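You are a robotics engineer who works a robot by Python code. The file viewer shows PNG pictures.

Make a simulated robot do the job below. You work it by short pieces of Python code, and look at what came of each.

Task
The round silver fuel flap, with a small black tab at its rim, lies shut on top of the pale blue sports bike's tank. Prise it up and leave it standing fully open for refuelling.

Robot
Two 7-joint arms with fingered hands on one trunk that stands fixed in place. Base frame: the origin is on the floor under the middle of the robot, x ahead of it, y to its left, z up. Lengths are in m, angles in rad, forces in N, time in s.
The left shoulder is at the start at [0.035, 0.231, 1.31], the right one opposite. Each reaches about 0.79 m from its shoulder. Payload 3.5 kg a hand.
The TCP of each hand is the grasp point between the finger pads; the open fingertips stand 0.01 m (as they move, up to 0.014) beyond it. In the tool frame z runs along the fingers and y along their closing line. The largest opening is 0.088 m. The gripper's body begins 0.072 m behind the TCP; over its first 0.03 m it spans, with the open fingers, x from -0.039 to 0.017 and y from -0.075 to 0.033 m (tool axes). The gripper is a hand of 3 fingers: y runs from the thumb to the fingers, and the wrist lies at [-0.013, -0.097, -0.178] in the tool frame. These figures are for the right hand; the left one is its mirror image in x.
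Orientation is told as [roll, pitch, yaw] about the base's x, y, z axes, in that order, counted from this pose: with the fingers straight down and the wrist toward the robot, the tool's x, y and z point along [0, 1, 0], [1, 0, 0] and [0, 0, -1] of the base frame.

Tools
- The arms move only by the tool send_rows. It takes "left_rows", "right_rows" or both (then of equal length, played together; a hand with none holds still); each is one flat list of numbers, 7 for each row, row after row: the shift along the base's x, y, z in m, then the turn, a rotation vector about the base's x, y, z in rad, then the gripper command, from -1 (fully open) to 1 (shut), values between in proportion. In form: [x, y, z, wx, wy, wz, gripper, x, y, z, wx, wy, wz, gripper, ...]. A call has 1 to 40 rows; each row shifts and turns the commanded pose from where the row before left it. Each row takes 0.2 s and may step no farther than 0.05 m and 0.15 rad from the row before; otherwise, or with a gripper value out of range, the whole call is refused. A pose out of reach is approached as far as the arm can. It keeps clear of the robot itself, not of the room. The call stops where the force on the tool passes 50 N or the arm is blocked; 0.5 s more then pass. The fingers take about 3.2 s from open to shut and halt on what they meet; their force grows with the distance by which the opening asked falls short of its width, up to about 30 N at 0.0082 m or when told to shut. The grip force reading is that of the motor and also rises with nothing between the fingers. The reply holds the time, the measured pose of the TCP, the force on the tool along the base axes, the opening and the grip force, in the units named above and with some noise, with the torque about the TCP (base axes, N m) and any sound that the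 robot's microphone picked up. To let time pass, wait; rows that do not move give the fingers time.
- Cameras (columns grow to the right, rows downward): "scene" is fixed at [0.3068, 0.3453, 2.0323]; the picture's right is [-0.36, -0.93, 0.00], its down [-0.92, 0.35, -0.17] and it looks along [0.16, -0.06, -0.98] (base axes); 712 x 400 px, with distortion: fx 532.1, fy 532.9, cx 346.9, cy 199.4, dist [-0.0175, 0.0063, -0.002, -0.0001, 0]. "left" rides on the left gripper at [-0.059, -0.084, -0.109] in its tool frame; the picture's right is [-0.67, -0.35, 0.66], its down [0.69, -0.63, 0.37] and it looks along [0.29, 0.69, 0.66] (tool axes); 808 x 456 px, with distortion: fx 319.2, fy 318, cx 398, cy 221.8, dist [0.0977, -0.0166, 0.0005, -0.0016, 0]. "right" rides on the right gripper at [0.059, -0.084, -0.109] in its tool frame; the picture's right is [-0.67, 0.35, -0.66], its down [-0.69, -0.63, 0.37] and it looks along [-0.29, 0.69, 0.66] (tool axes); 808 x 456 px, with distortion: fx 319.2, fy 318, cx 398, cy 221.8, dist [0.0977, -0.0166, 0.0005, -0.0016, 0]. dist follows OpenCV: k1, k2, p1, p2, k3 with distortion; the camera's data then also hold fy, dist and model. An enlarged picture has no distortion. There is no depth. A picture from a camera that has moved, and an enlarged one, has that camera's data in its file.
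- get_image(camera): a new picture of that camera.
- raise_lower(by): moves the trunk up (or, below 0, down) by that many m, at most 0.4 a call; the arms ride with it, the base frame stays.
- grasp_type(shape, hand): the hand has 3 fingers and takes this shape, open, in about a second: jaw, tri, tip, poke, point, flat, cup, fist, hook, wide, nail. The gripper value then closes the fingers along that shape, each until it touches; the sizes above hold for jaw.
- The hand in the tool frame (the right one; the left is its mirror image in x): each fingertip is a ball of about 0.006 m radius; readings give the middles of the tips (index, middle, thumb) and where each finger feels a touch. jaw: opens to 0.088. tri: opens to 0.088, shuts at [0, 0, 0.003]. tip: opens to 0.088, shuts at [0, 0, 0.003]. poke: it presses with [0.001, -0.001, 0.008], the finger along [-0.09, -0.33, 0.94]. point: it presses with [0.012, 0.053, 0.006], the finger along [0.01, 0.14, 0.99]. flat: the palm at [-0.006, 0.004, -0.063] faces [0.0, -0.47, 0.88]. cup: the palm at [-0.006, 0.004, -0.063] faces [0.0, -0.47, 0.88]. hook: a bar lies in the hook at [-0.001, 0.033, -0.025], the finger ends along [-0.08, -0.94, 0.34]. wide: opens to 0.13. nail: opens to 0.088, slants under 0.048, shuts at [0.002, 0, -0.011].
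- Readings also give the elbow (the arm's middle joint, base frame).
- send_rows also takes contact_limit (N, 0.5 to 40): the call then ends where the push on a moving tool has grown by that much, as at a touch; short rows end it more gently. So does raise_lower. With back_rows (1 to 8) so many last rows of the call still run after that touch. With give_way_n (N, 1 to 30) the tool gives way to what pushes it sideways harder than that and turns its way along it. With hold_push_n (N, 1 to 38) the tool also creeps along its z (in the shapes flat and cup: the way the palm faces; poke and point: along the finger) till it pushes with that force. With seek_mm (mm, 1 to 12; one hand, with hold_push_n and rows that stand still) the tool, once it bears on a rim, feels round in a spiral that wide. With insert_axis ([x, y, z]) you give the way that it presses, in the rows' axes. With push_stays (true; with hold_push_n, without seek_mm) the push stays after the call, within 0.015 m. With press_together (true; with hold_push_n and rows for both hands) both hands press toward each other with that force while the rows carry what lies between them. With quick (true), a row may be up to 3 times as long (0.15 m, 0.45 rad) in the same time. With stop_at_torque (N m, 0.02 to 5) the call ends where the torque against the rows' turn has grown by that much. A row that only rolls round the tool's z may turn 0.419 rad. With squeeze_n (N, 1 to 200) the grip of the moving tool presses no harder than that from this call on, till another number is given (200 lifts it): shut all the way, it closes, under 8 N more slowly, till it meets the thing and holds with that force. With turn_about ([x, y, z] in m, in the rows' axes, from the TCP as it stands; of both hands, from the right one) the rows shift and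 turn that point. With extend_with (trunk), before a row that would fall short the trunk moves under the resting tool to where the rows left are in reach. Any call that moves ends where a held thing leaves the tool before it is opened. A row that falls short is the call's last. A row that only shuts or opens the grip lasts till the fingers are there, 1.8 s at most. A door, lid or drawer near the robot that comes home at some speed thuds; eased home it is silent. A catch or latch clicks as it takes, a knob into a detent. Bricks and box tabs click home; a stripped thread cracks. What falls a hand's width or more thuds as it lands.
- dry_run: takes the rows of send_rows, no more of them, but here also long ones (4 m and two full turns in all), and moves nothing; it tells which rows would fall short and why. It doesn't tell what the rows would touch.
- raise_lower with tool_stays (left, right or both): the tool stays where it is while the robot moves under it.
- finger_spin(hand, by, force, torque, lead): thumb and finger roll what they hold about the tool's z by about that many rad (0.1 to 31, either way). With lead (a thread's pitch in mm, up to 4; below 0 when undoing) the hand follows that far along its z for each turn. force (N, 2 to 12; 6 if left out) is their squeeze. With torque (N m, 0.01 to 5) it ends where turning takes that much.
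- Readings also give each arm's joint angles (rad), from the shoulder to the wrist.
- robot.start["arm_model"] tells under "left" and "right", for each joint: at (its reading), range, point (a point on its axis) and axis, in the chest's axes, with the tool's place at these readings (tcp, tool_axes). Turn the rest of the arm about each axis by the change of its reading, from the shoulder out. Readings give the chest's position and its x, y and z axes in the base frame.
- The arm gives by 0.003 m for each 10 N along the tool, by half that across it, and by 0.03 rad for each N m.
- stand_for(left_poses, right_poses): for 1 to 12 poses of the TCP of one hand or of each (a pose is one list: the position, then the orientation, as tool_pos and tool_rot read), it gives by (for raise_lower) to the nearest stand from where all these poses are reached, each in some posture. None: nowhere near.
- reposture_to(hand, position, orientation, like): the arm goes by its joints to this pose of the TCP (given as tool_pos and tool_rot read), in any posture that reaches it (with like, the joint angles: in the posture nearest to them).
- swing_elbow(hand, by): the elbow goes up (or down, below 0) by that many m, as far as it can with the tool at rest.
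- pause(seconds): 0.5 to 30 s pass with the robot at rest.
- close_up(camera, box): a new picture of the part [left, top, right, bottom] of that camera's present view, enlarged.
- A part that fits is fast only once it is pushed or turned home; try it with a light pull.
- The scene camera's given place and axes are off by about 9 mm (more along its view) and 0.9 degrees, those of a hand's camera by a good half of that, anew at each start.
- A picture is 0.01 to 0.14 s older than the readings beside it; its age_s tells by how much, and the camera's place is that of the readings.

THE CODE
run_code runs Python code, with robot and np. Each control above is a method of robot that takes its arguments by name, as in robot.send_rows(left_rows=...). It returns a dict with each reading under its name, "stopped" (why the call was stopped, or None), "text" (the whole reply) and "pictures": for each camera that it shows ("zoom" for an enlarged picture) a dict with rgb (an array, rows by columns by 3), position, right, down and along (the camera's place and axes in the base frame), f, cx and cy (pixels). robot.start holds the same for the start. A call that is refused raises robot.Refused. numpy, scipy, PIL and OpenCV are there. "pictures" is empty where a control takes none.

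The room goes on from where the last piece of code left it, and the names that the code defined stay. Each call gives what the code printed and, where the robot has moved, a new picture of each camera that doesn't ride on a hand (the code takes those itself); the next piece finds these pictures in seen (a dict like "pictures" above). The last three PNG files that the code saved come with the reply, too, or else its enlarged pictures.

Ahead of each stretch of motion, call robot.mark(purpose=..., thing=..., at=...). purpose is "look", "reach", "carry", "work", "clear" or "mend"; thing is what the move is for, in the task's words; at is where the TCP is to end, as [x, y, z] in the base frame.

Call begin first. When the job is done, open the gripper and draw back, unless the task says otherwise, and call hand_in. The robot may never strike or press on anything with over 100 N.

Request:
begin()

```text
The code runs in /workdir/runs/start0.
clock: 0.0
left_tool_pos: [0.316, 0.4595, 1.3718]
left_tool_rot: [0.002, -0.002, 0.002]
left_ft_force: [-0.2, 0.2, -0.1]
left_moment: [0.02, 0.02, -0.02]
left_grip_width: 0.0876
left_finger_force: 0.1
left_shape: jaw
left_fingertips: [[-0.0052, 0.0494, 0.0016], [0.0089, 0.0503, 0.0028], [0.0001, -0.0501, 0.0012]]
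left_joint angles: [2.225, 0.295, 1.513, 1.894, 0.634, 2.363, 0.552]
left_elbow: [0.28, 0.1995, 1.489]
right_tool_pos: [0.3362, 0.0477, 1.4043]
right_tool_rot: [0.004, 0.0, 0.0]
right_ft_force: [-0.1, -0.8, 0.0]
right_moment: [0.04, -0.03, -0.04]
right_grip_width: 0.0877
right_finger_force: 0.1
right_shape: jaw
right_fingertips: [[0.0049, 0.0489, 0.0018], [-0.0084, 0.0495, 0.003], [-0.001, -0.0504, 0.0005]]
right_joint angles: [2.438, 0.677, -1.36, 1.676, -1.955, 1.948, -2.239]
right_elbow: [0.2221, -0.2469, 1.5468]
trunk travel left (down, up): [-0.354, 0.1]
chest position: [-0.0244, -0.0048, 1.2795]
chest axes: [[0.9997, -0.0013, -0.0254], [0.0014, 1.0, 0.0031], [0.0254, -0.0032, 0.9997]]
at 0 s; pictures: scene
```

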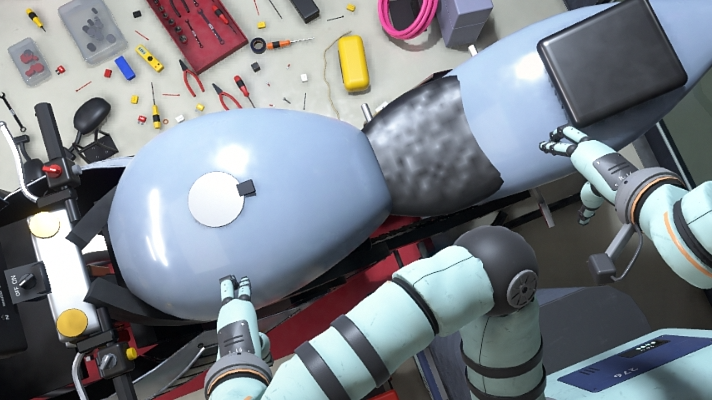

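```python
from PIL import Image
import cv2
print(robot.start.keys())
s=robot.start['pictures']['scene']
print({k:v for k,v in s.items() if k!='rgb'})
z=robot.close_up(camera='scene',box=[170,160,290,240])
print(z['text'])
Z0=z['pictures']['zoom']
Image.fromarray(Z0['rgb']).save('z0.png')
L0=robot.get_image(camera='left')['pictures']['left']
R0=robot.get_image(camera='right')['pictures']['right']
Image.fromarray(L0['rgb']).save('l0.png');Image.fromarray(R0['rgb']).save('r0.png')
for p in (Z0,L0,R0): print({k:v for k,v in p.items() if k!='rgb'})
print(robot.start['arm_model'])
```

```text
dict_keys(['stopped', 'text', 'clock', 'left_tool_pos', 'left_tool_rot', 'left_ft_force', 'left_moment', 'left_grip_width', 'left_finger_force', 'left_shape', 'left_fingertips', 'left_joint angles', 'left_elbow', 'right_tool_pos', 'right_tool_rot', 'right_ft_force', 'right_moment', 'right_grip_width', 'right_finger_force', 'right_shape', 'right_fingertips', 'right_joint angles', 'right_elbow', 'trunk travel left (down, up)', 'chest position', 'chest axes', 'pictures', 'arm_model'])
{'position': array([0.3068, 0.3453, 2.0323]), 'right': array([-0.3574, -0.9339,  0.    ]), 'down': array([-0.9198,  0.352 , -0.1731]), 'along': array([ 0.1617, -0.0619, -0.9849]), 'f': 532.1, 'cx': 346.9, 'cy': 199.4, 'fy': 532.9, 'dist': array([-0.0175,  0.0063, -0.002 , -0.0001,  0.    ]), 'model': 'radial', 'age_s': 0.087}
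4.96 times; it has an f, cx and cy of its own
{'position': array([0.3068, 0.3453, 2.0323]), 'right': array([-0.3574, -0.9339,  0.    ]), 'down': array([-0.9198,  0.352 , -0.1731]), 'along': array([ 0.1617, -0.0619, -0.9849]), 'f': 2640.8, 'cx': 937.1, 'cy': 195.2, 'age_s': 0.087}
{'position': array([0.2317, 0.4   , 1.4819]), 'right': array([-0.3462, -0.67  , -0.6567]), 'down': array([-0.6294,  0.685 , -0.367 ]), 'along': array([ 0.6956,  0.2862, -0.6589]), 'f': 319.2, 'cx': 398.0, 'cy': 221.8, 'fy': 318.0, 'dist': array([ 0.0977, -0.0166,  0.0005, -0.0016,  0.    ]), 'model': 'radial', 'age_s': 0.044}
{'position': array([0.2541, 0.106 , 1.5125]), 'right': array([ 0.3494, -0.6702,  0.6548]), 'down': array([-0.6298, -0.6854, -0.3655]), 'along': array([ 0.6937, -0.2847, -0.6615]), 'f': 319.2, 'cx': 398.0, 'cy': 221.8, 'fy': 318.0, 'dist': array([ 0.0977, -0.0166,  0.0005, -0.0016,  0.    ]), 'model': 'radial', 'age_s': 0.032}
{'left': {'at': [2.22547, 0.29461, 1.51355, 1.89438, 0.63321, 2.363, 0.55152], 'range': [[-1.15192, 2.96706], [-0.40143, 2.56563], [-2.56563, 2.56563], [0.03491, 2.51327], [-2.86234, 2.86234], [-2.86234, 2.86234], [-3.00197, 3.00197]], 'point': [[0.0438, 0.177, 0.0001], [0.0597, 0.235, 0.0304], [0.1315, 0.2185, 0.0827], [0.2982, 0.207, 0.2144], [0.294, 0.2975, 0.2459], [0.2394, 0.4822, 0.2726], [0.2736, 0.4821, 0.2295]], 'axis': [[-0.0009, -0.9563, -0.2925], [-0.6067, -0.232, 0.7603], [-0.7949, 0.1833, -0.5784], [-0.606, -0.2863, 0.7421], [0.2807, -0.9499, -0.1372], [-0.664, -0.7391, 0.1133], [-0.6215, 0.0017, 0.7834]], 'slides': [False, False, False, False, False, False, False], 'tcp': [0.3407, 0.469, 0.0973], 'tool_axes': [[-0.0031, 1.0, -0.0047], [0.9997, 0.0033, 0.0249], [0.0249, -0.0046, -0.9997]]}, 'right': {'at': [2.43875, 0.67701, -1.36031, 1.67552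, -1.95564, 1.94709, -2.23978], 'range': [[-1.15192, 2.96706], [-0.40143, 2.56563], [-2.56563, 2.56563], [0.03491, 2.51327], [-2.86234, 2.86234], [-2.86234, 2.86234], [-3.00197, 3.00197]], 'point': [[0.0437, -0.169, 0.0011], [0.0567, -0.2259, 0.0348], [0.1112, -0.2385, 0.1058], [0.2405, -0.2394, 0.2747], [0.259, -0.149, 0.301], [0.261, 0.0452, 0.3081], [0.2951, 0.0451, 0.2649]], 'axis': [[0.0008, -0.9544, 0.2985], [0.7611, -0.193, -0.6192], [0.6033, -0.1397, 0.7852], [-0.7941, -0.0141, 0.6077], [0.0104, 0.9993, 0.0367], [-0.2245, 0.5329, -0.8159], [0.6191, -0.0029, -0.7853]], 'slides': [False, False, False, False, False, False, False], 'tcp': [0.3618, 0.0572, 0.1324], 'tool_axes': [[-0.0013, 1.0, -0.0047], [0.9998, 0.0014, 0.0218], [0.0218, -0.0047, -0.9998]]}}
at 0 s; pictures: z0.png, l0.png, r0.png
```

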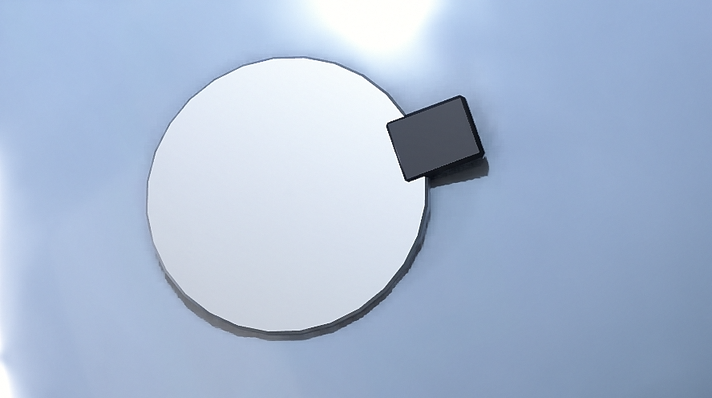

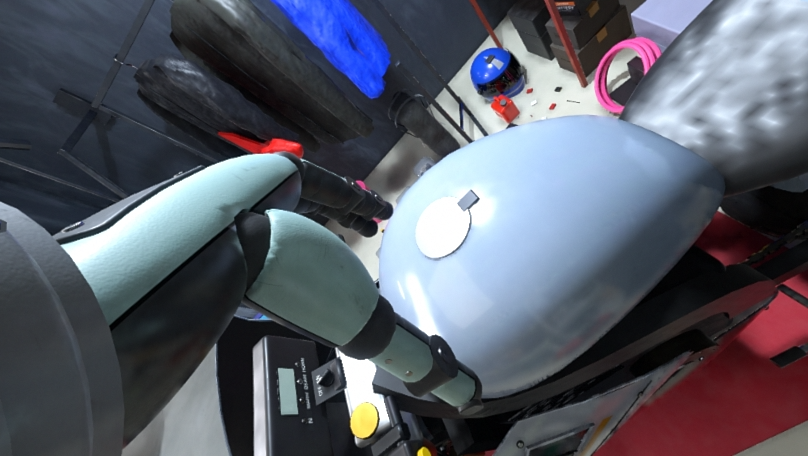

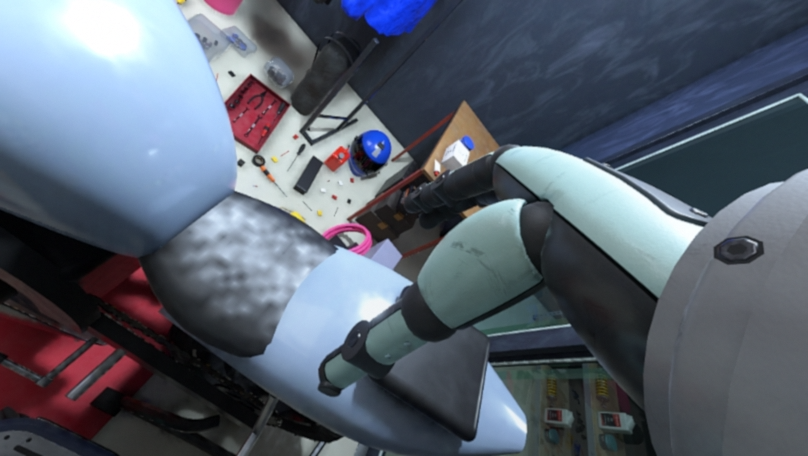

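```python
z=robot.close_up(camera='left',box=[380,180,520,265])
ZL0=z['pictures']['zoom']
Image.fromarray(ZL0['rgb']).save('zl0.png')
print({k:v for k,v in ZL0.items() if k!='rgb'},ZL0['rgb'].shape)
z=robot.close_up(camera='scene',box=[215,170,275,210])
Z1=z['pictures']['zoom']
Image.fromarray(Z1['rgb']).save('z1.png')
print({k:v for k,v in Z1.items() if k!='rgb'},Z1['rgb'].shape)
```

```text
{'position': array([0.2317, 0.4   , 1.4819]), 'right': array([-0.3462, -0.67  , -0.6567]), 'down': array([-0.6294,  0.685 , -0.367 ]), 'along': array([ 0.6956,  0.2862, -0.6589]), 'f': 1707.1, 'cx': 129.5, 'cy': 223.9, 'age_s': 0.044} (455, 808, 3)
{'position': array([0.3068, 0.3453, 2.0323]), 'right': array([-0.3574, -0.9339,  0.    ]), 'down': array([-0.9198,  0.352 , -0.1731]), 'along': array([ 0.1617, -0.0619, -0.9849]), 'f': 5287.1, 'cx': 1369.2, 'cy': 291.4, 'age_s': 0.087} (398, 712, 3)
at 0 s; pictures: zl0.png, z1.png
```

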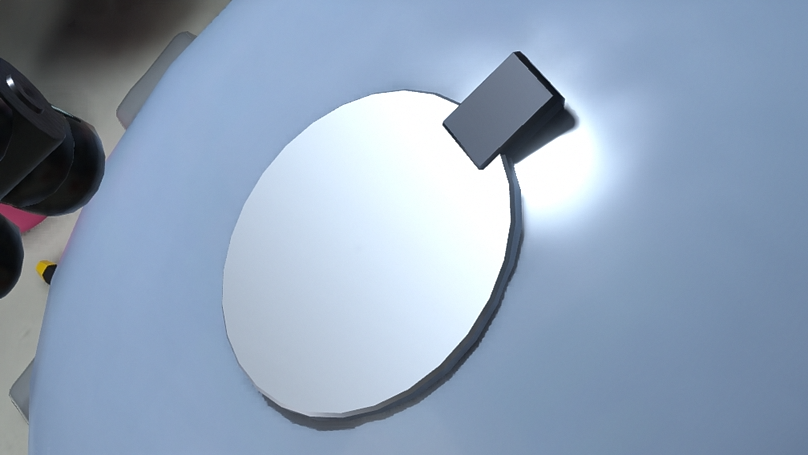

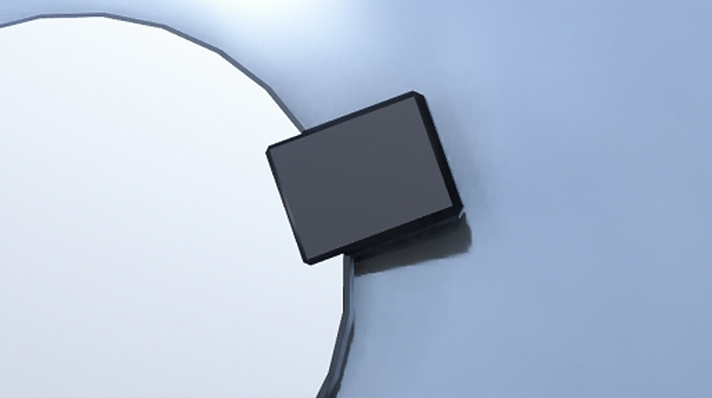

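```python
def ray(p,u,v):
    if 'dist' in p:
        K=np.array([[p['f'],0,p['cx']],[0,p['fy'],p['cy']],[0,0,1]])
        x,y=cv2.undistortPoints(np.array([[[u,v]]],float),K,np.array(p['dist']))[0,0]
    else:
        x=(u-p['cx'])/p['f'];y=(v-p['cy'])/p.get('fy',p['f'])
    d=p['along']+x*p['right']+y*p['down']
    return np.array(p['position']),d/np.linalg.norm(d)
def tri(rs):
    A=np.zeros((3,3));b=np.zeros(3)
    for o,d in rs:
        M=np.eye(3)-np.outer(d,d);A+=M;b+=M@o
    X=np.linalg.solve(A,b)
    return X,[float(np.linalg.norm(np.cross(X-o,d))) for o,d in rs]
def proj(p,X):
    X=np.atleast_2d(X)-p['position']
    c=np.stack([X@p['right'],X@p['down'],X@p['along']],1)
    K=np.array([[p['f'],0,p['cx']],[0,p.get('fy',p['f']),p['cy']],[0,0,1]])
    return cv2.projectPoints(c,np.zeros(3),np.zeros(3),K,np.array(p.get('dist',np.zeros(5)),float))[0][:,0]
def onz(p,u,v,z):
    o,d=ray(p,u,v);return o+d*(z-o[2])/d[2]
np.set_printoptions(precision=4,suppress=True)
a=[(270,152),(414,96),(452,206),(308,260)]
b=[(445,124),(514,53),(552,95),(480,167)]
C=[]
for x,y in zip(a,b):
    X,e=tri([ray(Z1,*x),ray(ZL0,*y)]);C.append(X);print(X,e)
C=np.array(C)
print([np.linalg.norm(C[i]-C[(i+1)%4]) for i in range(4)])
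def disc(p,seed,th):
    g=p['rgb'].astype(float)
    m=(g[...,0]>th).astype(np.uint8)
    m=cv2.morphologyEx(m,cv2.MORPH_OPEN,np.ones((3,3),np.uint8))
    n,l=cv2.connectedComponents(m,connectivity=4)
    mm=(l==l[seed[1],seed[0]]).astype(np.uint8)
    c=max(cv2.findContours(mm,cv2.RETR_EXTERNAL,cv2.CHAIN_APPROX_NONE)[0],key=len)[:,0]
    return c
from scipy.optimize import least_squares
def circ(P):
    f=lambda q:np.linalg.norm(P[:,:2]-q[:2],axis=1)-q[2]
    r=least_squares(f,[*P[:,:2].mean(0),0.04],loss='cauchy',f_scale=0.0005);return r.x,np.median(abs(r.fun))
c0=disc(Z0,(290,190),170);c1=disc(ZL0,(370,250),175)
print(len(c0),len(c1))
for z in np.arange(1.08,1.16,0.005):
    print(round(z,3),circ(np.array([onz(Z0,*u,z) for u in c0[::5]])),circ(np.array([onz(ZL0,*u,z) for u in c1[::5]])))
```

```text
[0.5484 0.4587 1.1225] [0.0007485454310433229, 0.0007485454310433778]
[0.5485 0.4317 1.1236] [0.0006878017636534773, 0.0006878017636536327]
[0.5271 0.4317 1.1254] [0.0008261799165329925, 0.0008261799165330859]
[0.5274 0.4585 1.1239] [0.000822625466193158, 0.0008226254661930462]
[np.float64(0.026969359632010987), np.float64(0.02150313933601633), np.float64(0.026834725778413445), np.float64(0.02101841349461553)]
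810 951
1.08 (array([0.5492, 0.5079, 0.0506]), np.float64(0.00011091537468011989)) (array([0.5744, 0.5101, 0.0535]), np.float64(0.00019676896090851242))
1.085 (array([0.5479, 0.507 , 0.0503]), np.float64(0.00011038448574689913)) (array([0.5702, 0.5087, 0.0528]), np.float64(0.00019510109310937052))
1.09 (array([0.5466, 0.5062, 0.0501]), np.float64(0.00010985381709717468)) (array([0.5659, 0.5073, 0.0522]), np.float64(0.00019343590442632425))
1.095 (array([0.5453, 0.5053, 0.0498]), np.float64(0.00010932316819566024)) (array([0.5616, 0.506 , 0.0515]), np.float64(0.0001917766141343452))
1.1 (array([0.5441, 0.5045, 0.0495]), np.float64(0.00010879267721273372)) (array([0.5574, 0.5046, 0.0508]), np.float64(0.00019012112152152344))
1.105 (array([0.5428, 0.5036, 0.0493]), np.float64(0.00010826240170020915)) (array([0.5531, 0.5032, 0.0502]), np.float64(0.00018847097847276423))
1.11 (array([0.5415, 0.5027, 0.049 ]), np.float64(0.00010773226457737664)) (array([0.5489, 0.5019, 0.0495]), np.float64(0.00018682681344208557))
1.115 (array([0.5403, 0.5019, 0.0487]), np.float64(0.0001072022974555574)) (array([0.5446, 0.5005, 0.0488]), np.float64(0.0001851864755114535))
1.12 (array([0.539 , 0.501 , 0.0485]), np.float64(0.00010667250155188893)) (array([0.5403, 0.4991, 0.0482]), np.float64(0.00018246394445128183))
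1.125 (array([0.5377, 0.5002, 0.0482]), np.float64(0.00010614286816867588)) (array([0.5361, 0.4977, 0.0475]), np.float64(0.00017945696047397958))
1.13 (array([0.5364, 0.4993, 0.0479]), np.float64(0.00010559789446550061)) (array([0.5318, 0.4964, 0.0468]), np.float64(0.0001775740791145411))
1.135 (array([0.5352, 0.4985, 0.0477]), np.float64(0.00010491172927925771)) (array([0.5275, 0.495 , 0.0462]), np.float64(0.00017569360912012))
1.14 (array([0.5339, 0.4976, 0.0474]), np.float64(0.00010422484244969332)) (array([0.5233, 0.4936, 0.0455]), np.float64(0.00017384424351021138))
1.145 (array([0.5326, 0.4968, 0.0471]), np.float64(0.00010353737571936611)) (array([0.519 , 0.4923, 0.0448]), np.float64(0.00017260548093438188))
1.15 (array([0.5313, 0.4959, 0.0469]), np.float64(0.00010284985733255425)) (array([0.5147, 0.4909, 0.0442]), np.float64(0.00017007673695075554))
1.155 (array([0.5301, 0.4951, 0.0466]), np.float64(0.00010216148946892364)) (array([0.5105, 0.4895, 0.0435]), np.float64(0.0001675259782468047))
at 0 s; pictures: none, as the robot has not moved
```

```python
z=robot.close_up(camera='left',box=[440,184,496,216])
ZL1=z['pictures']['zoom']
g=(255*(ZL1['rgb']/255.)**0.55).astype(np.uint8)
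Image.fromarray(g).resize((1616,910),Image.BICUBIC).save('zl1.png')
print({k:v for k,v in ZL1.items() if k!='rgb'},ZL1['rgb'].shape)
z=robot.close_up(camera='scene',box=[0,90,400,340])
Image.fromarray(z['pictures']['zoom']['rgb']).save('z2.png')
p0=np.array(robot.start['left_tool_pos'])
pts=[[0.538,0.438,1.19],[0.538,0.438,1.123]]
for a in np.radians([30,60,90,115]): pts.append([0.538,0.55-0.112*np.cos(a),1.12+0.112*np.sin(a)])
rows=[];q=p0
for p in pts: rows+=list(np.array(p)-q)+[0,0,0,0];q=np.array(p)
print(robot.dry_run(left_rows=rows)['text'])
print(robot.stand_for(left_poses=[[0.538,0.438,1.123,0.5,0,0],[0.538,0.438,1.123,0,0,0],[0.538,0.59,1.23,-0.5,0,0],[0.538,0.59,1.23,0,0,0]])['text'])
```

```text
{'position': array([0.2317, 0.4   , 1.4819]), 'right': array([-0.3462, -0.67  , -0.6567]), 'down': array([-0.6294,  0.685 , -0.367 ]), 'along': array([ 0.6956,  0.2862, -0.6589]), 'f': 4536.9, 'cx': -585.3, 'cy': 537.7, 'age_s': 0.044} (455, 808, 3)
every row is in reach
left fingertips at the last pose, as now bent (base frame): [[0.588, 0.594, 1.219], [0.589, 0.608, 1.218], [0.489, 0.599, 1.22]]
by: None
at 0 s; pictures: scene, zl1.png, z2.png
```

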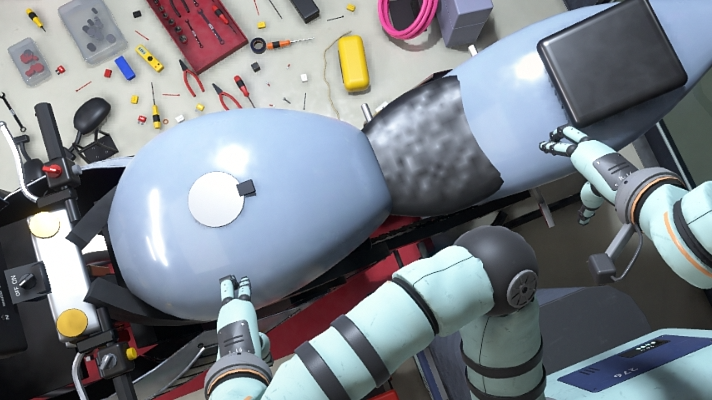

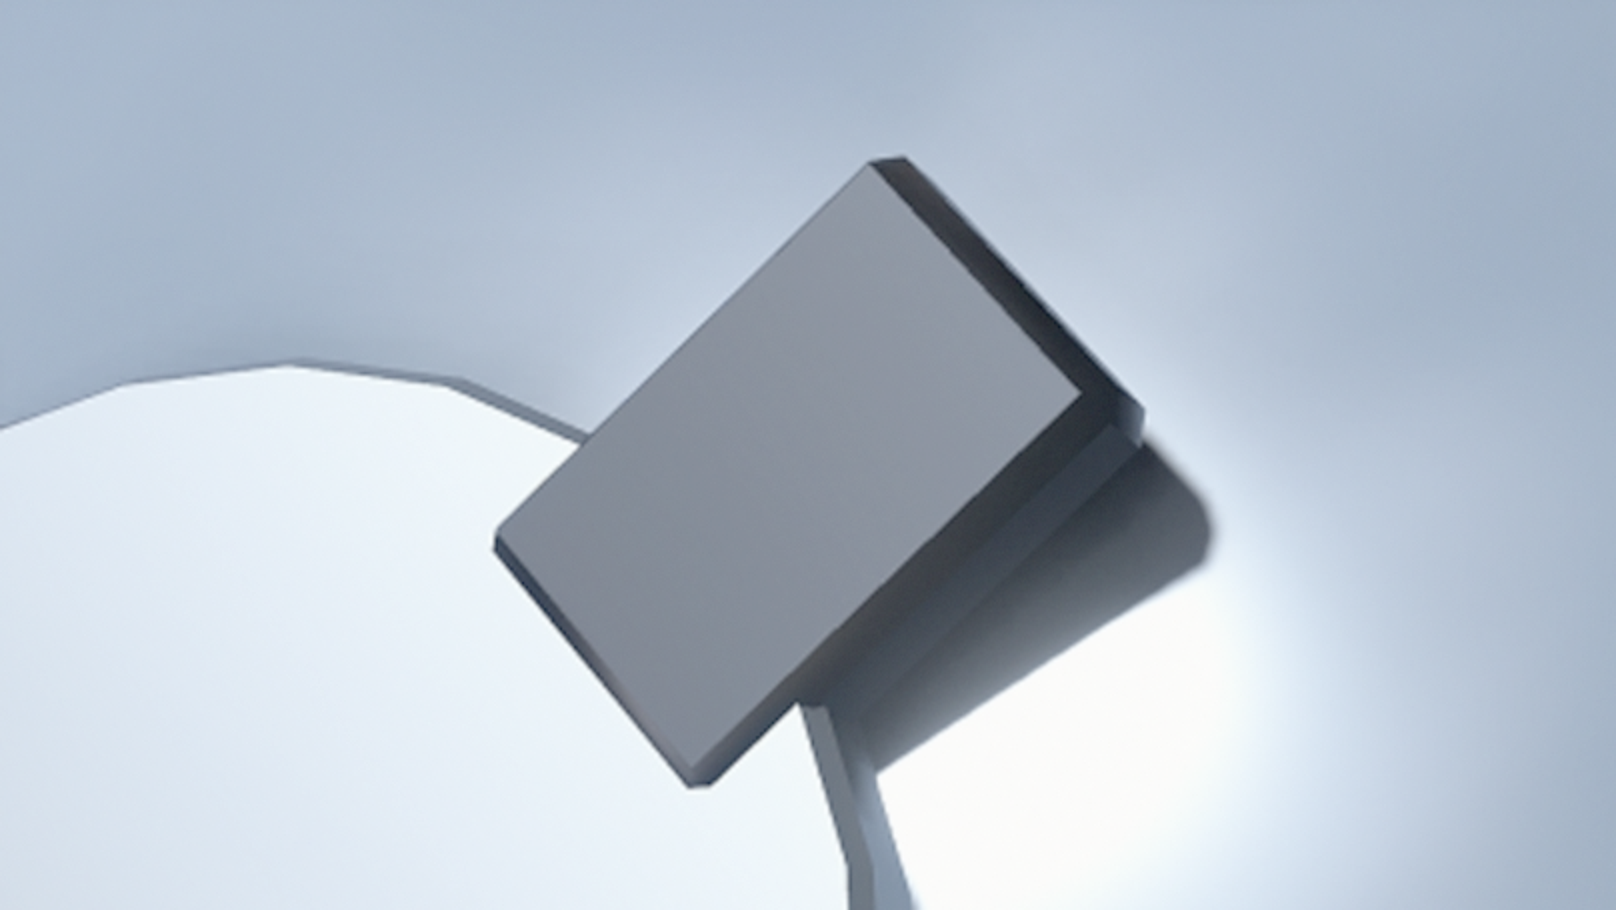

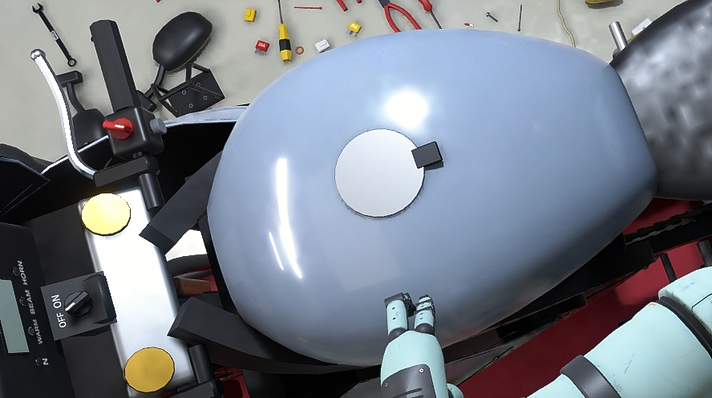

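```python
from scipy.spatial.transform import Rotation as Rot
def mk(poses,p0,r0,g=0):
    rows=[];q=np.array(p0);R=Rot.from_euler('xyz',r0)
    for P in poses:
        R1=Rot.from_euler('xyz',P[3:])
        rows+=list(np.array(P[:3])-q)+list((R1*R.inv()).as_rotvec())+[g];q=np.array(P[:3]);R=R1
    return [float(x) for x in rows]
r0=robot.start['left_tool_rot']
for ra,rb,pit in [(0,0,0),(0.3,-0.3,0),(0.5,0,0),(0.3,0,0),(0.6,-0.2,0),(0.5,-0.5,0),(0.8,0,0)]:
    poses=[[0.538,0.438,1.19,ra,pit,0],[0.538,0.438,1.12,ra,pit,0]]
    for d in [30,60,90,115]:
        a=np.radians(d);poses.append([0.538,0.55-0.112*np.cos(a),1.12+0.112*np.sin(a),ra+(rb-ra)*d/115,pit,0])
    print(ra,rb,robot.dry_run(left_rows=mk(poses,p0,r0))['text'])
```

```text
0 0 every row is in reach
left fingertips at the last pose, as now bent (base frame): [[0.588, 0.594, 1.219], [0.589, 0.608, 1.218], [0.489, 0.599, 1.22]]
0.3 -0.3 left hand would fall short: row 6 (row 6: the arm is stretched; short by 0.006 m and 0.017 rad; no clear posture reaches the last pose from here; it does with the tool turned by [0.192, -0.175, 0.052] rad about the base axes; with extend_with the robot looks for a place from which the rows are in reach)
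left fingertips at the last pose, as now bent (base frame): [[0.588, 0.594, 1.221], [0.589, 0.607, 1.216], [0.489, 0.599, 1.22]]
0.5 0 every row is in reach
left fingertips at the last pose, as now bent (base frame): [[0.588, 0.594, 1.219], [0.589, 0.608, 1.218], [0.489, 0.599, 1.22]]
0.3 0 every row is in reach
left fingertips at the last pose, as now bent (base frame): [[0.588, 0.594, 1.219], [0.589, 0.608, 1.218], [0.489, 0.599, 1.22]]
0.6 -0.2 every row is in reach
left fingertips at the last pose, as now bent (base frame): [[0.588, 0.594, 1.22], [0.589, 0.607, 1.216], [0.489, 0.599, 1.22]]
0.5 -0.5 left hand would fall short: row 6 (row 6: the arm is stretched; short by 0.023 m and 0.105 rad; no clear posture reaches the last pose from here; it does with the tool turned by [0.367, -0.332, 0.175] rad about the base axes; with extend_with the robot looks for a place from which the rows are in reach)
left fingertips at the last pose, as now bent (base frame): [[0.588, 0.594, 1.222], [0.589, 0.606, 1.214], [0.489, 0.599, 1.22]]
0.8 0 every row is in reach
left fingertips at the last pose, as now bent (base frame): [[0.588, 0.594, 1.219], [0.589, 0.608, 1.218], [0.489, 0.599, 1.22]]
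at 0 s; pictures: scene
```

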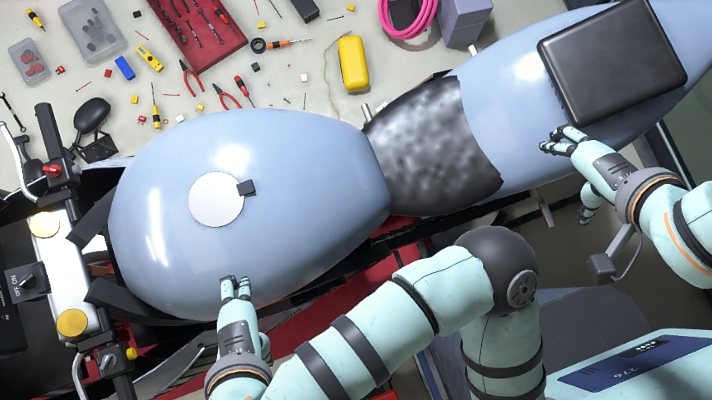

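```python
robot.mark(purpose="reach",thing="black tab of the fuel flap",at=[0.538,0.438,1.12])
r=robot.grasp_type(shape='tip',hand='left')
print(r['text'])
L1=robot.get_image(camera='left')['pictures']['left']
Image.fromarray(L1['rgb']).save('l1.png')
```

```text
clock: 0.9
left_tool_pos: [0.3176, 0.4591, 1.372]
left_tool_rot: [0.004, -0.004, 0.002]
left_ft_force: [-0.1, -0.1, 0.2]
left_moment: [-0.01, 0.0, 0.0]
left_grip_width: 0.0882
left_finger_force: 0.1
left_shape: tip
left_fingertips: [[0.0001, 0.0484, 0.0023], [0.008, -0.0031, -0.0352], [0.0001, -0.0501, 0.0012]]
left_joint angles: [2.224, 0.288, 1.513, 1.894, 0.635, 2.367, 0.553]
left_elbow: [0.2784, 0.2005, 1.486]
right_tool_pos: [0.3371, 0.0481, 1.4042]
right_tool_rot: [0.006, 0.0, 0.0]
right_ft_force: [-0.3, 0.0, 0.1]
right_moment: [0.0, -0.04, 0.01]
right_grip_width: 0.0876
right_finger_force: 0.0
right_shape: jaw
right_fingertips: [[0.0049, 0.0489, 0.0018], [-0.0084, 0.0495, 0.003], [-0.001, -0.0504, 0.0005]]
right_joint angles: [2.438, 0.682, -1.361, 1.679, -1.957, 1.948, -2.239]
right_elbow: [0.2206, -0.2463, 1.5481]
trunk travel left (down, up): [-0.354, 0.1]
chest position: [-0.0244, -0.0045, 1.2795]
chest axes: [[0.9997, 0.0004, -0.0263], [-0.0003, 1.0, 0.003], [0.0263, -0.0029, 0.9996]]
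at 1 s; pictures: scene, l1.png
```

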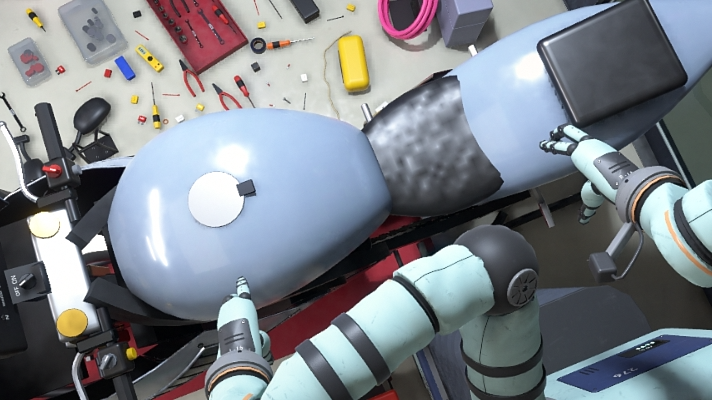

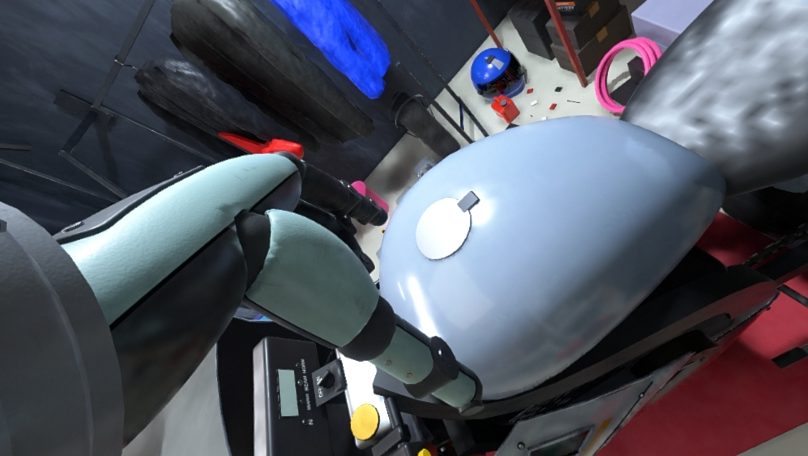

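```python
cmdp=np.array(robot.start['left_tool_pos']);cmdR=Rot.from_euler('xyz',robot.start['left_tool_rot'])
def show(r):
    print('stopped:',r['stopped'])
    print('\n'.join(l for l in r['text'].split('\n') if not l.startswith(('right_','chest','trunk'))))
def path_rows(P,Rs,G):
    global cmdp,cmdR
    rows=[]
    for p,R,g in zip(P,Rs,G):
        rows+=list(np.array(p)-cmdp)+list((R*cmdR.inv()).as_rotvec())+[g];cmdp=np.array(p);cmdR=R
    return [float(x) for x in rows]
roll=0.35
Rg=Rot.from_euler('xyz',[roll,0,0]);zt=Rg.apply([0,0,-1])
pre=np.array([0.538,0.438,1.121])-0.05*zt
n=14;t=np.arange(1,n+1)/n;s=t*t*(3-2*t)
a=cmdp.copy();c=pre-0.10*zt
P=[(1-u)**2*a+2*u*(1-u)*c+u*u*pre for u in s]
dv=(Rg*cmdR.inv()).as_rotvec();Ra=cmdR
rows=path_rows(P,[Rot.from_rotvec(dv*u)*Ra for u in s],[-1+u*1.0 for u in s])
print(np.linalg.norm(np.array(rows).reshape(-1,7)[:,:3],axis=1))
r=robot.send_rows(left_rows=rows);show(r);r2=r
L2=robot.get_image(camera='left')['pictures']['left']
Image.fromarray(L2['rgb']).save('l2.png')
u=proj(L2,C.mean(0))[0];print(u)
ZL2=robot.close_up(camera='left',box=[int(u[0]-90),int(u[1]-50),int(u[0]+90),int(u[1]+52)])['pictures']['zoom']
Image.fromarray((255*(ZL2['rgb']/255.)**0.6).astype(np.uint8)).resize((1616,910),Image.BICUBIC).save('zl2.png')
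print({k:v for k,v in ZL2.items() if k!='rgb'},ZL2['rgb'].shape)
```

```text
[0.0075 0.0204 0.0299 0.0357 0.038  0.0374 0.0345 0.0303 0.0255 0.0209
 0.0167 0.0126 0.0081 0.0029]
stopped: None
clock: 4.8
left_tool_pos: [0.5379, 0.4219, 1.1682]
left_tool_rot: [0.348, 0.003, 0.003]
left_ft_force: [0.0, 0.0, 0.6]
left_moment: [-0.01, -0.02, -0.04]
left_grip_width: 0.0439
left_finger_force: 0.0
left_shape: tip
left_fingertips: [[0.0004, 0.0278, 0.0035], [0.0074, -0.0037, -0.0396], [-0.0019, -0.0279, 0.0034]]
left_joint angles: [1.141, -0.019, 0.955, 1.684, 1.855, 2.056, 1.478]
left_elbow: [0.3064, 0.2021, 1.158]
left joints allow a turn about the tool's z of: [1.92, -1.222]
[452.0514 311.6493]
{'position': array([0.4544, 0.3282, 1.2511]), 'right': array([-0.3508, -0.4061, -0.8438]), 'down': array([-0.6304,  0.7687, -0.1079]), 'along': array([ 0.6925,  0.4941, -0.5257]), 'f': 1448.8, 'cx': 164.1, 'cy': -175.4, 'age_s': 0.025} (455, 808, 3)
at 5 s; pictures: scene, l2.png, zl2.png
```

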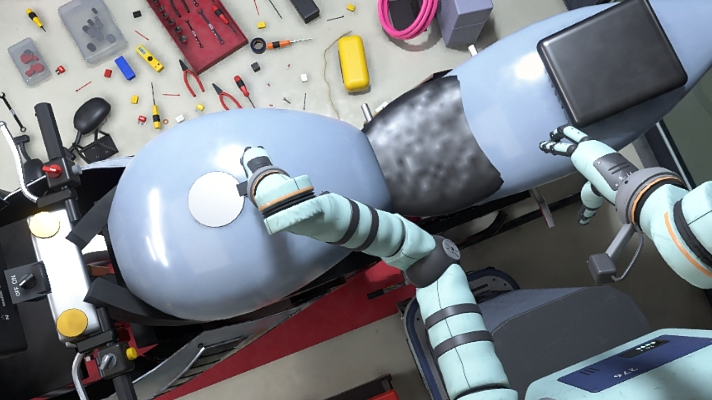

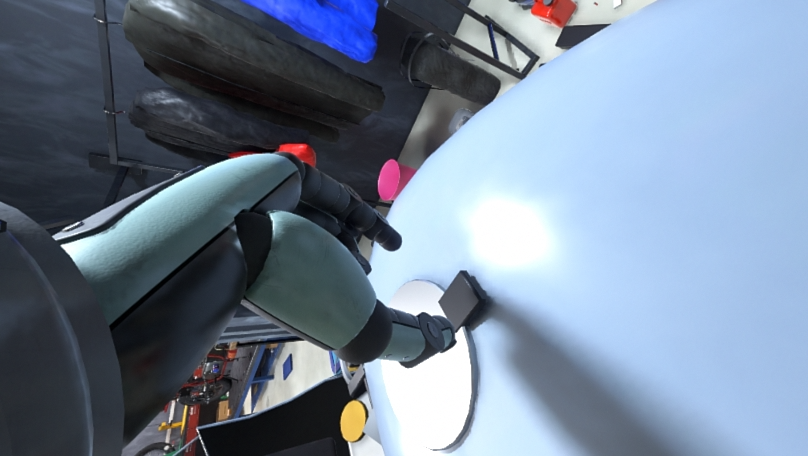

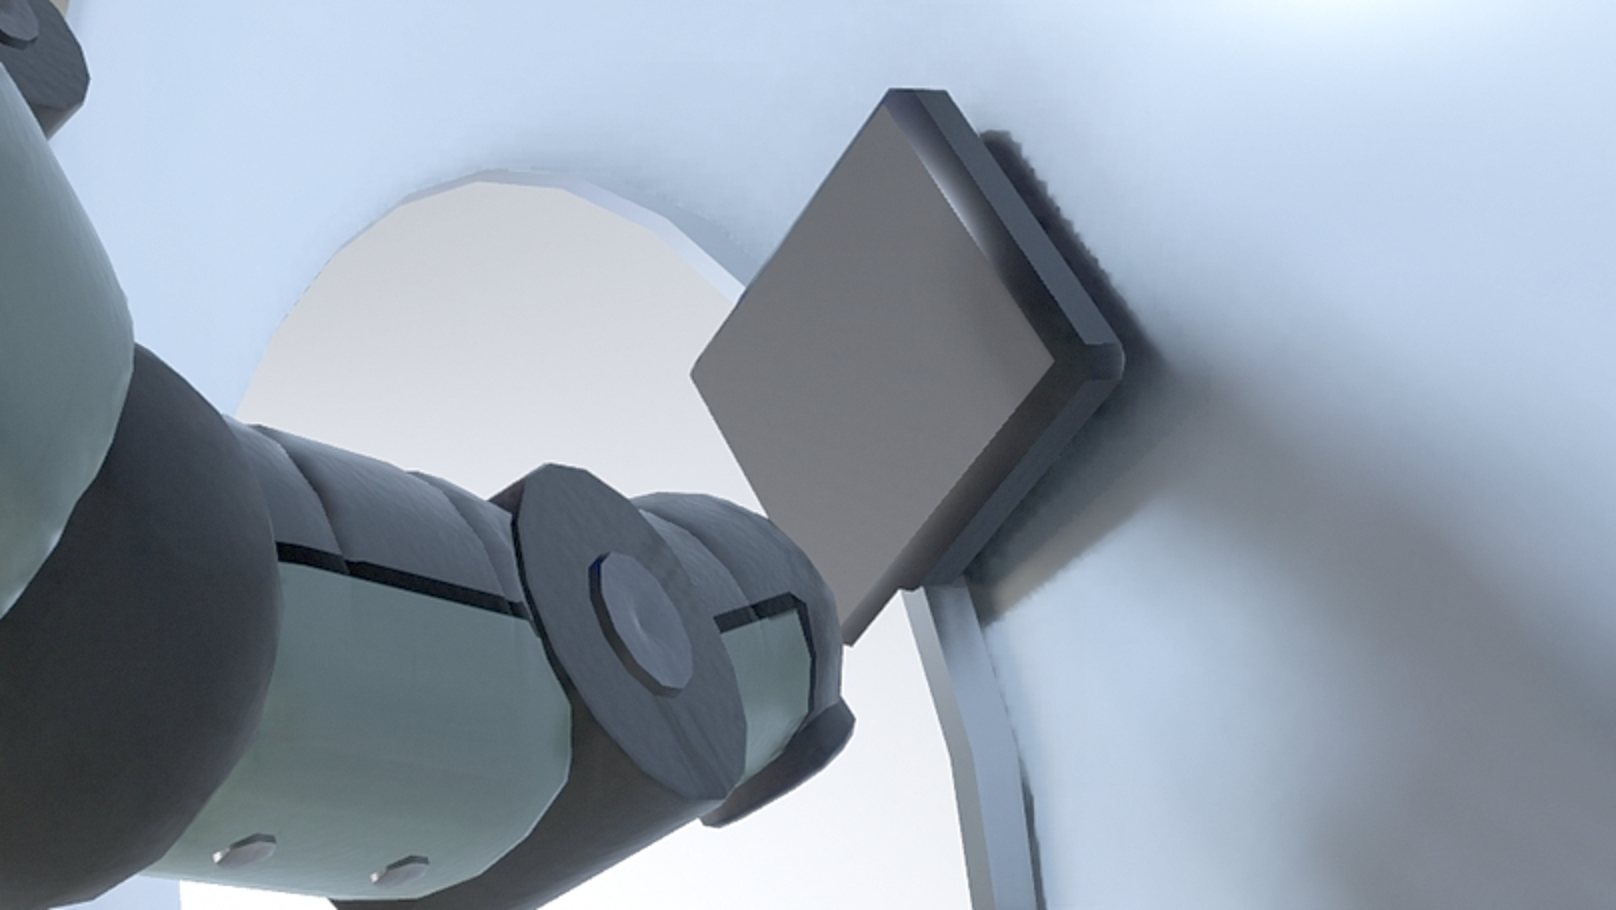

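```python
T0=np.array([[0,1,0],[1,0,0],[0,0,-1.]]).T
def toolR(r): return Rot.from_euler('xyz',r['left_tool_rot']).as_matrix()@T0
def tips(r): return np.array(r['left_tool_pos'])+np.array(r['left_fingertips'])@toolR(r).T
def overlay(p,r,name,extra=None,gam=0.6,sc=2):
    im=(255*(p['rgb']/255.)**gam).astype(np.uint8)
    im=cv2.resize(im,None,fx=sc,fy=sc,interpolation=cv2.INTER_CUBIC)
    if r is not None:
      for X in tips(r):
        u=(proj(p,X)[0]+0.5)*sc-0.5;d=(X-p['position'])@p['along']
        cv2.circle(im,(int(u[0]),int(u[1])),int(0.006*p['f']/d*sc),(255,0,0),1);cv2.circle(im,(int(u[0]),int(u[1])),2,(255,0,0),-1)
    if extra is not None:
        for u in (proj(p,extra)+0.5)*sc-0.5: cv2.circle(im,(int(u[0]),int(u[1])),3,(0,255,0),-1)
    Image.fromarray(im).save(name)
ZL2b=robot.close_up(camera='left',box=[300,215,560,361])['pictures']['zoom']
overlay(ZL2b,r2,'a.png',C)
ZL2c=robot.close_up(camera='left',box=[340,215,440,271])['pictures']['zoom']
overlay(ZL2c,r2,'b.png',C)
ZL2d=robot.close_up(camera='left',box=[270,260,618,456])['pictures']['zoom']
overlay(ZL2d,None,'c.png',gam=1.5)
print(tips(r2))
for p,r in((L0,robot.start),(L2,r2)):
    R=toolR(r);print(R.T@(p['position']-r['left_tool_pos']),R.T@p['right'],R.T@p['along'])
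```

```text
[[0.5657 0.4236 1.165 ]
 [0.5343 0.4153 1.208 ]
 [0.51   0.4212 1.1644]]
[-0.0591 -0.0842 -0.1104] [-0.6706 -0.3489  0.6547] [0.2835 0.6949 0.6609]
[-0.0597 -0.084  -0.1096] [-0.6689 -0.3495  0.6561] [0.284  0.6956 0.66  ]
at 5 s; pictures: a.png, b.png, c.png
```

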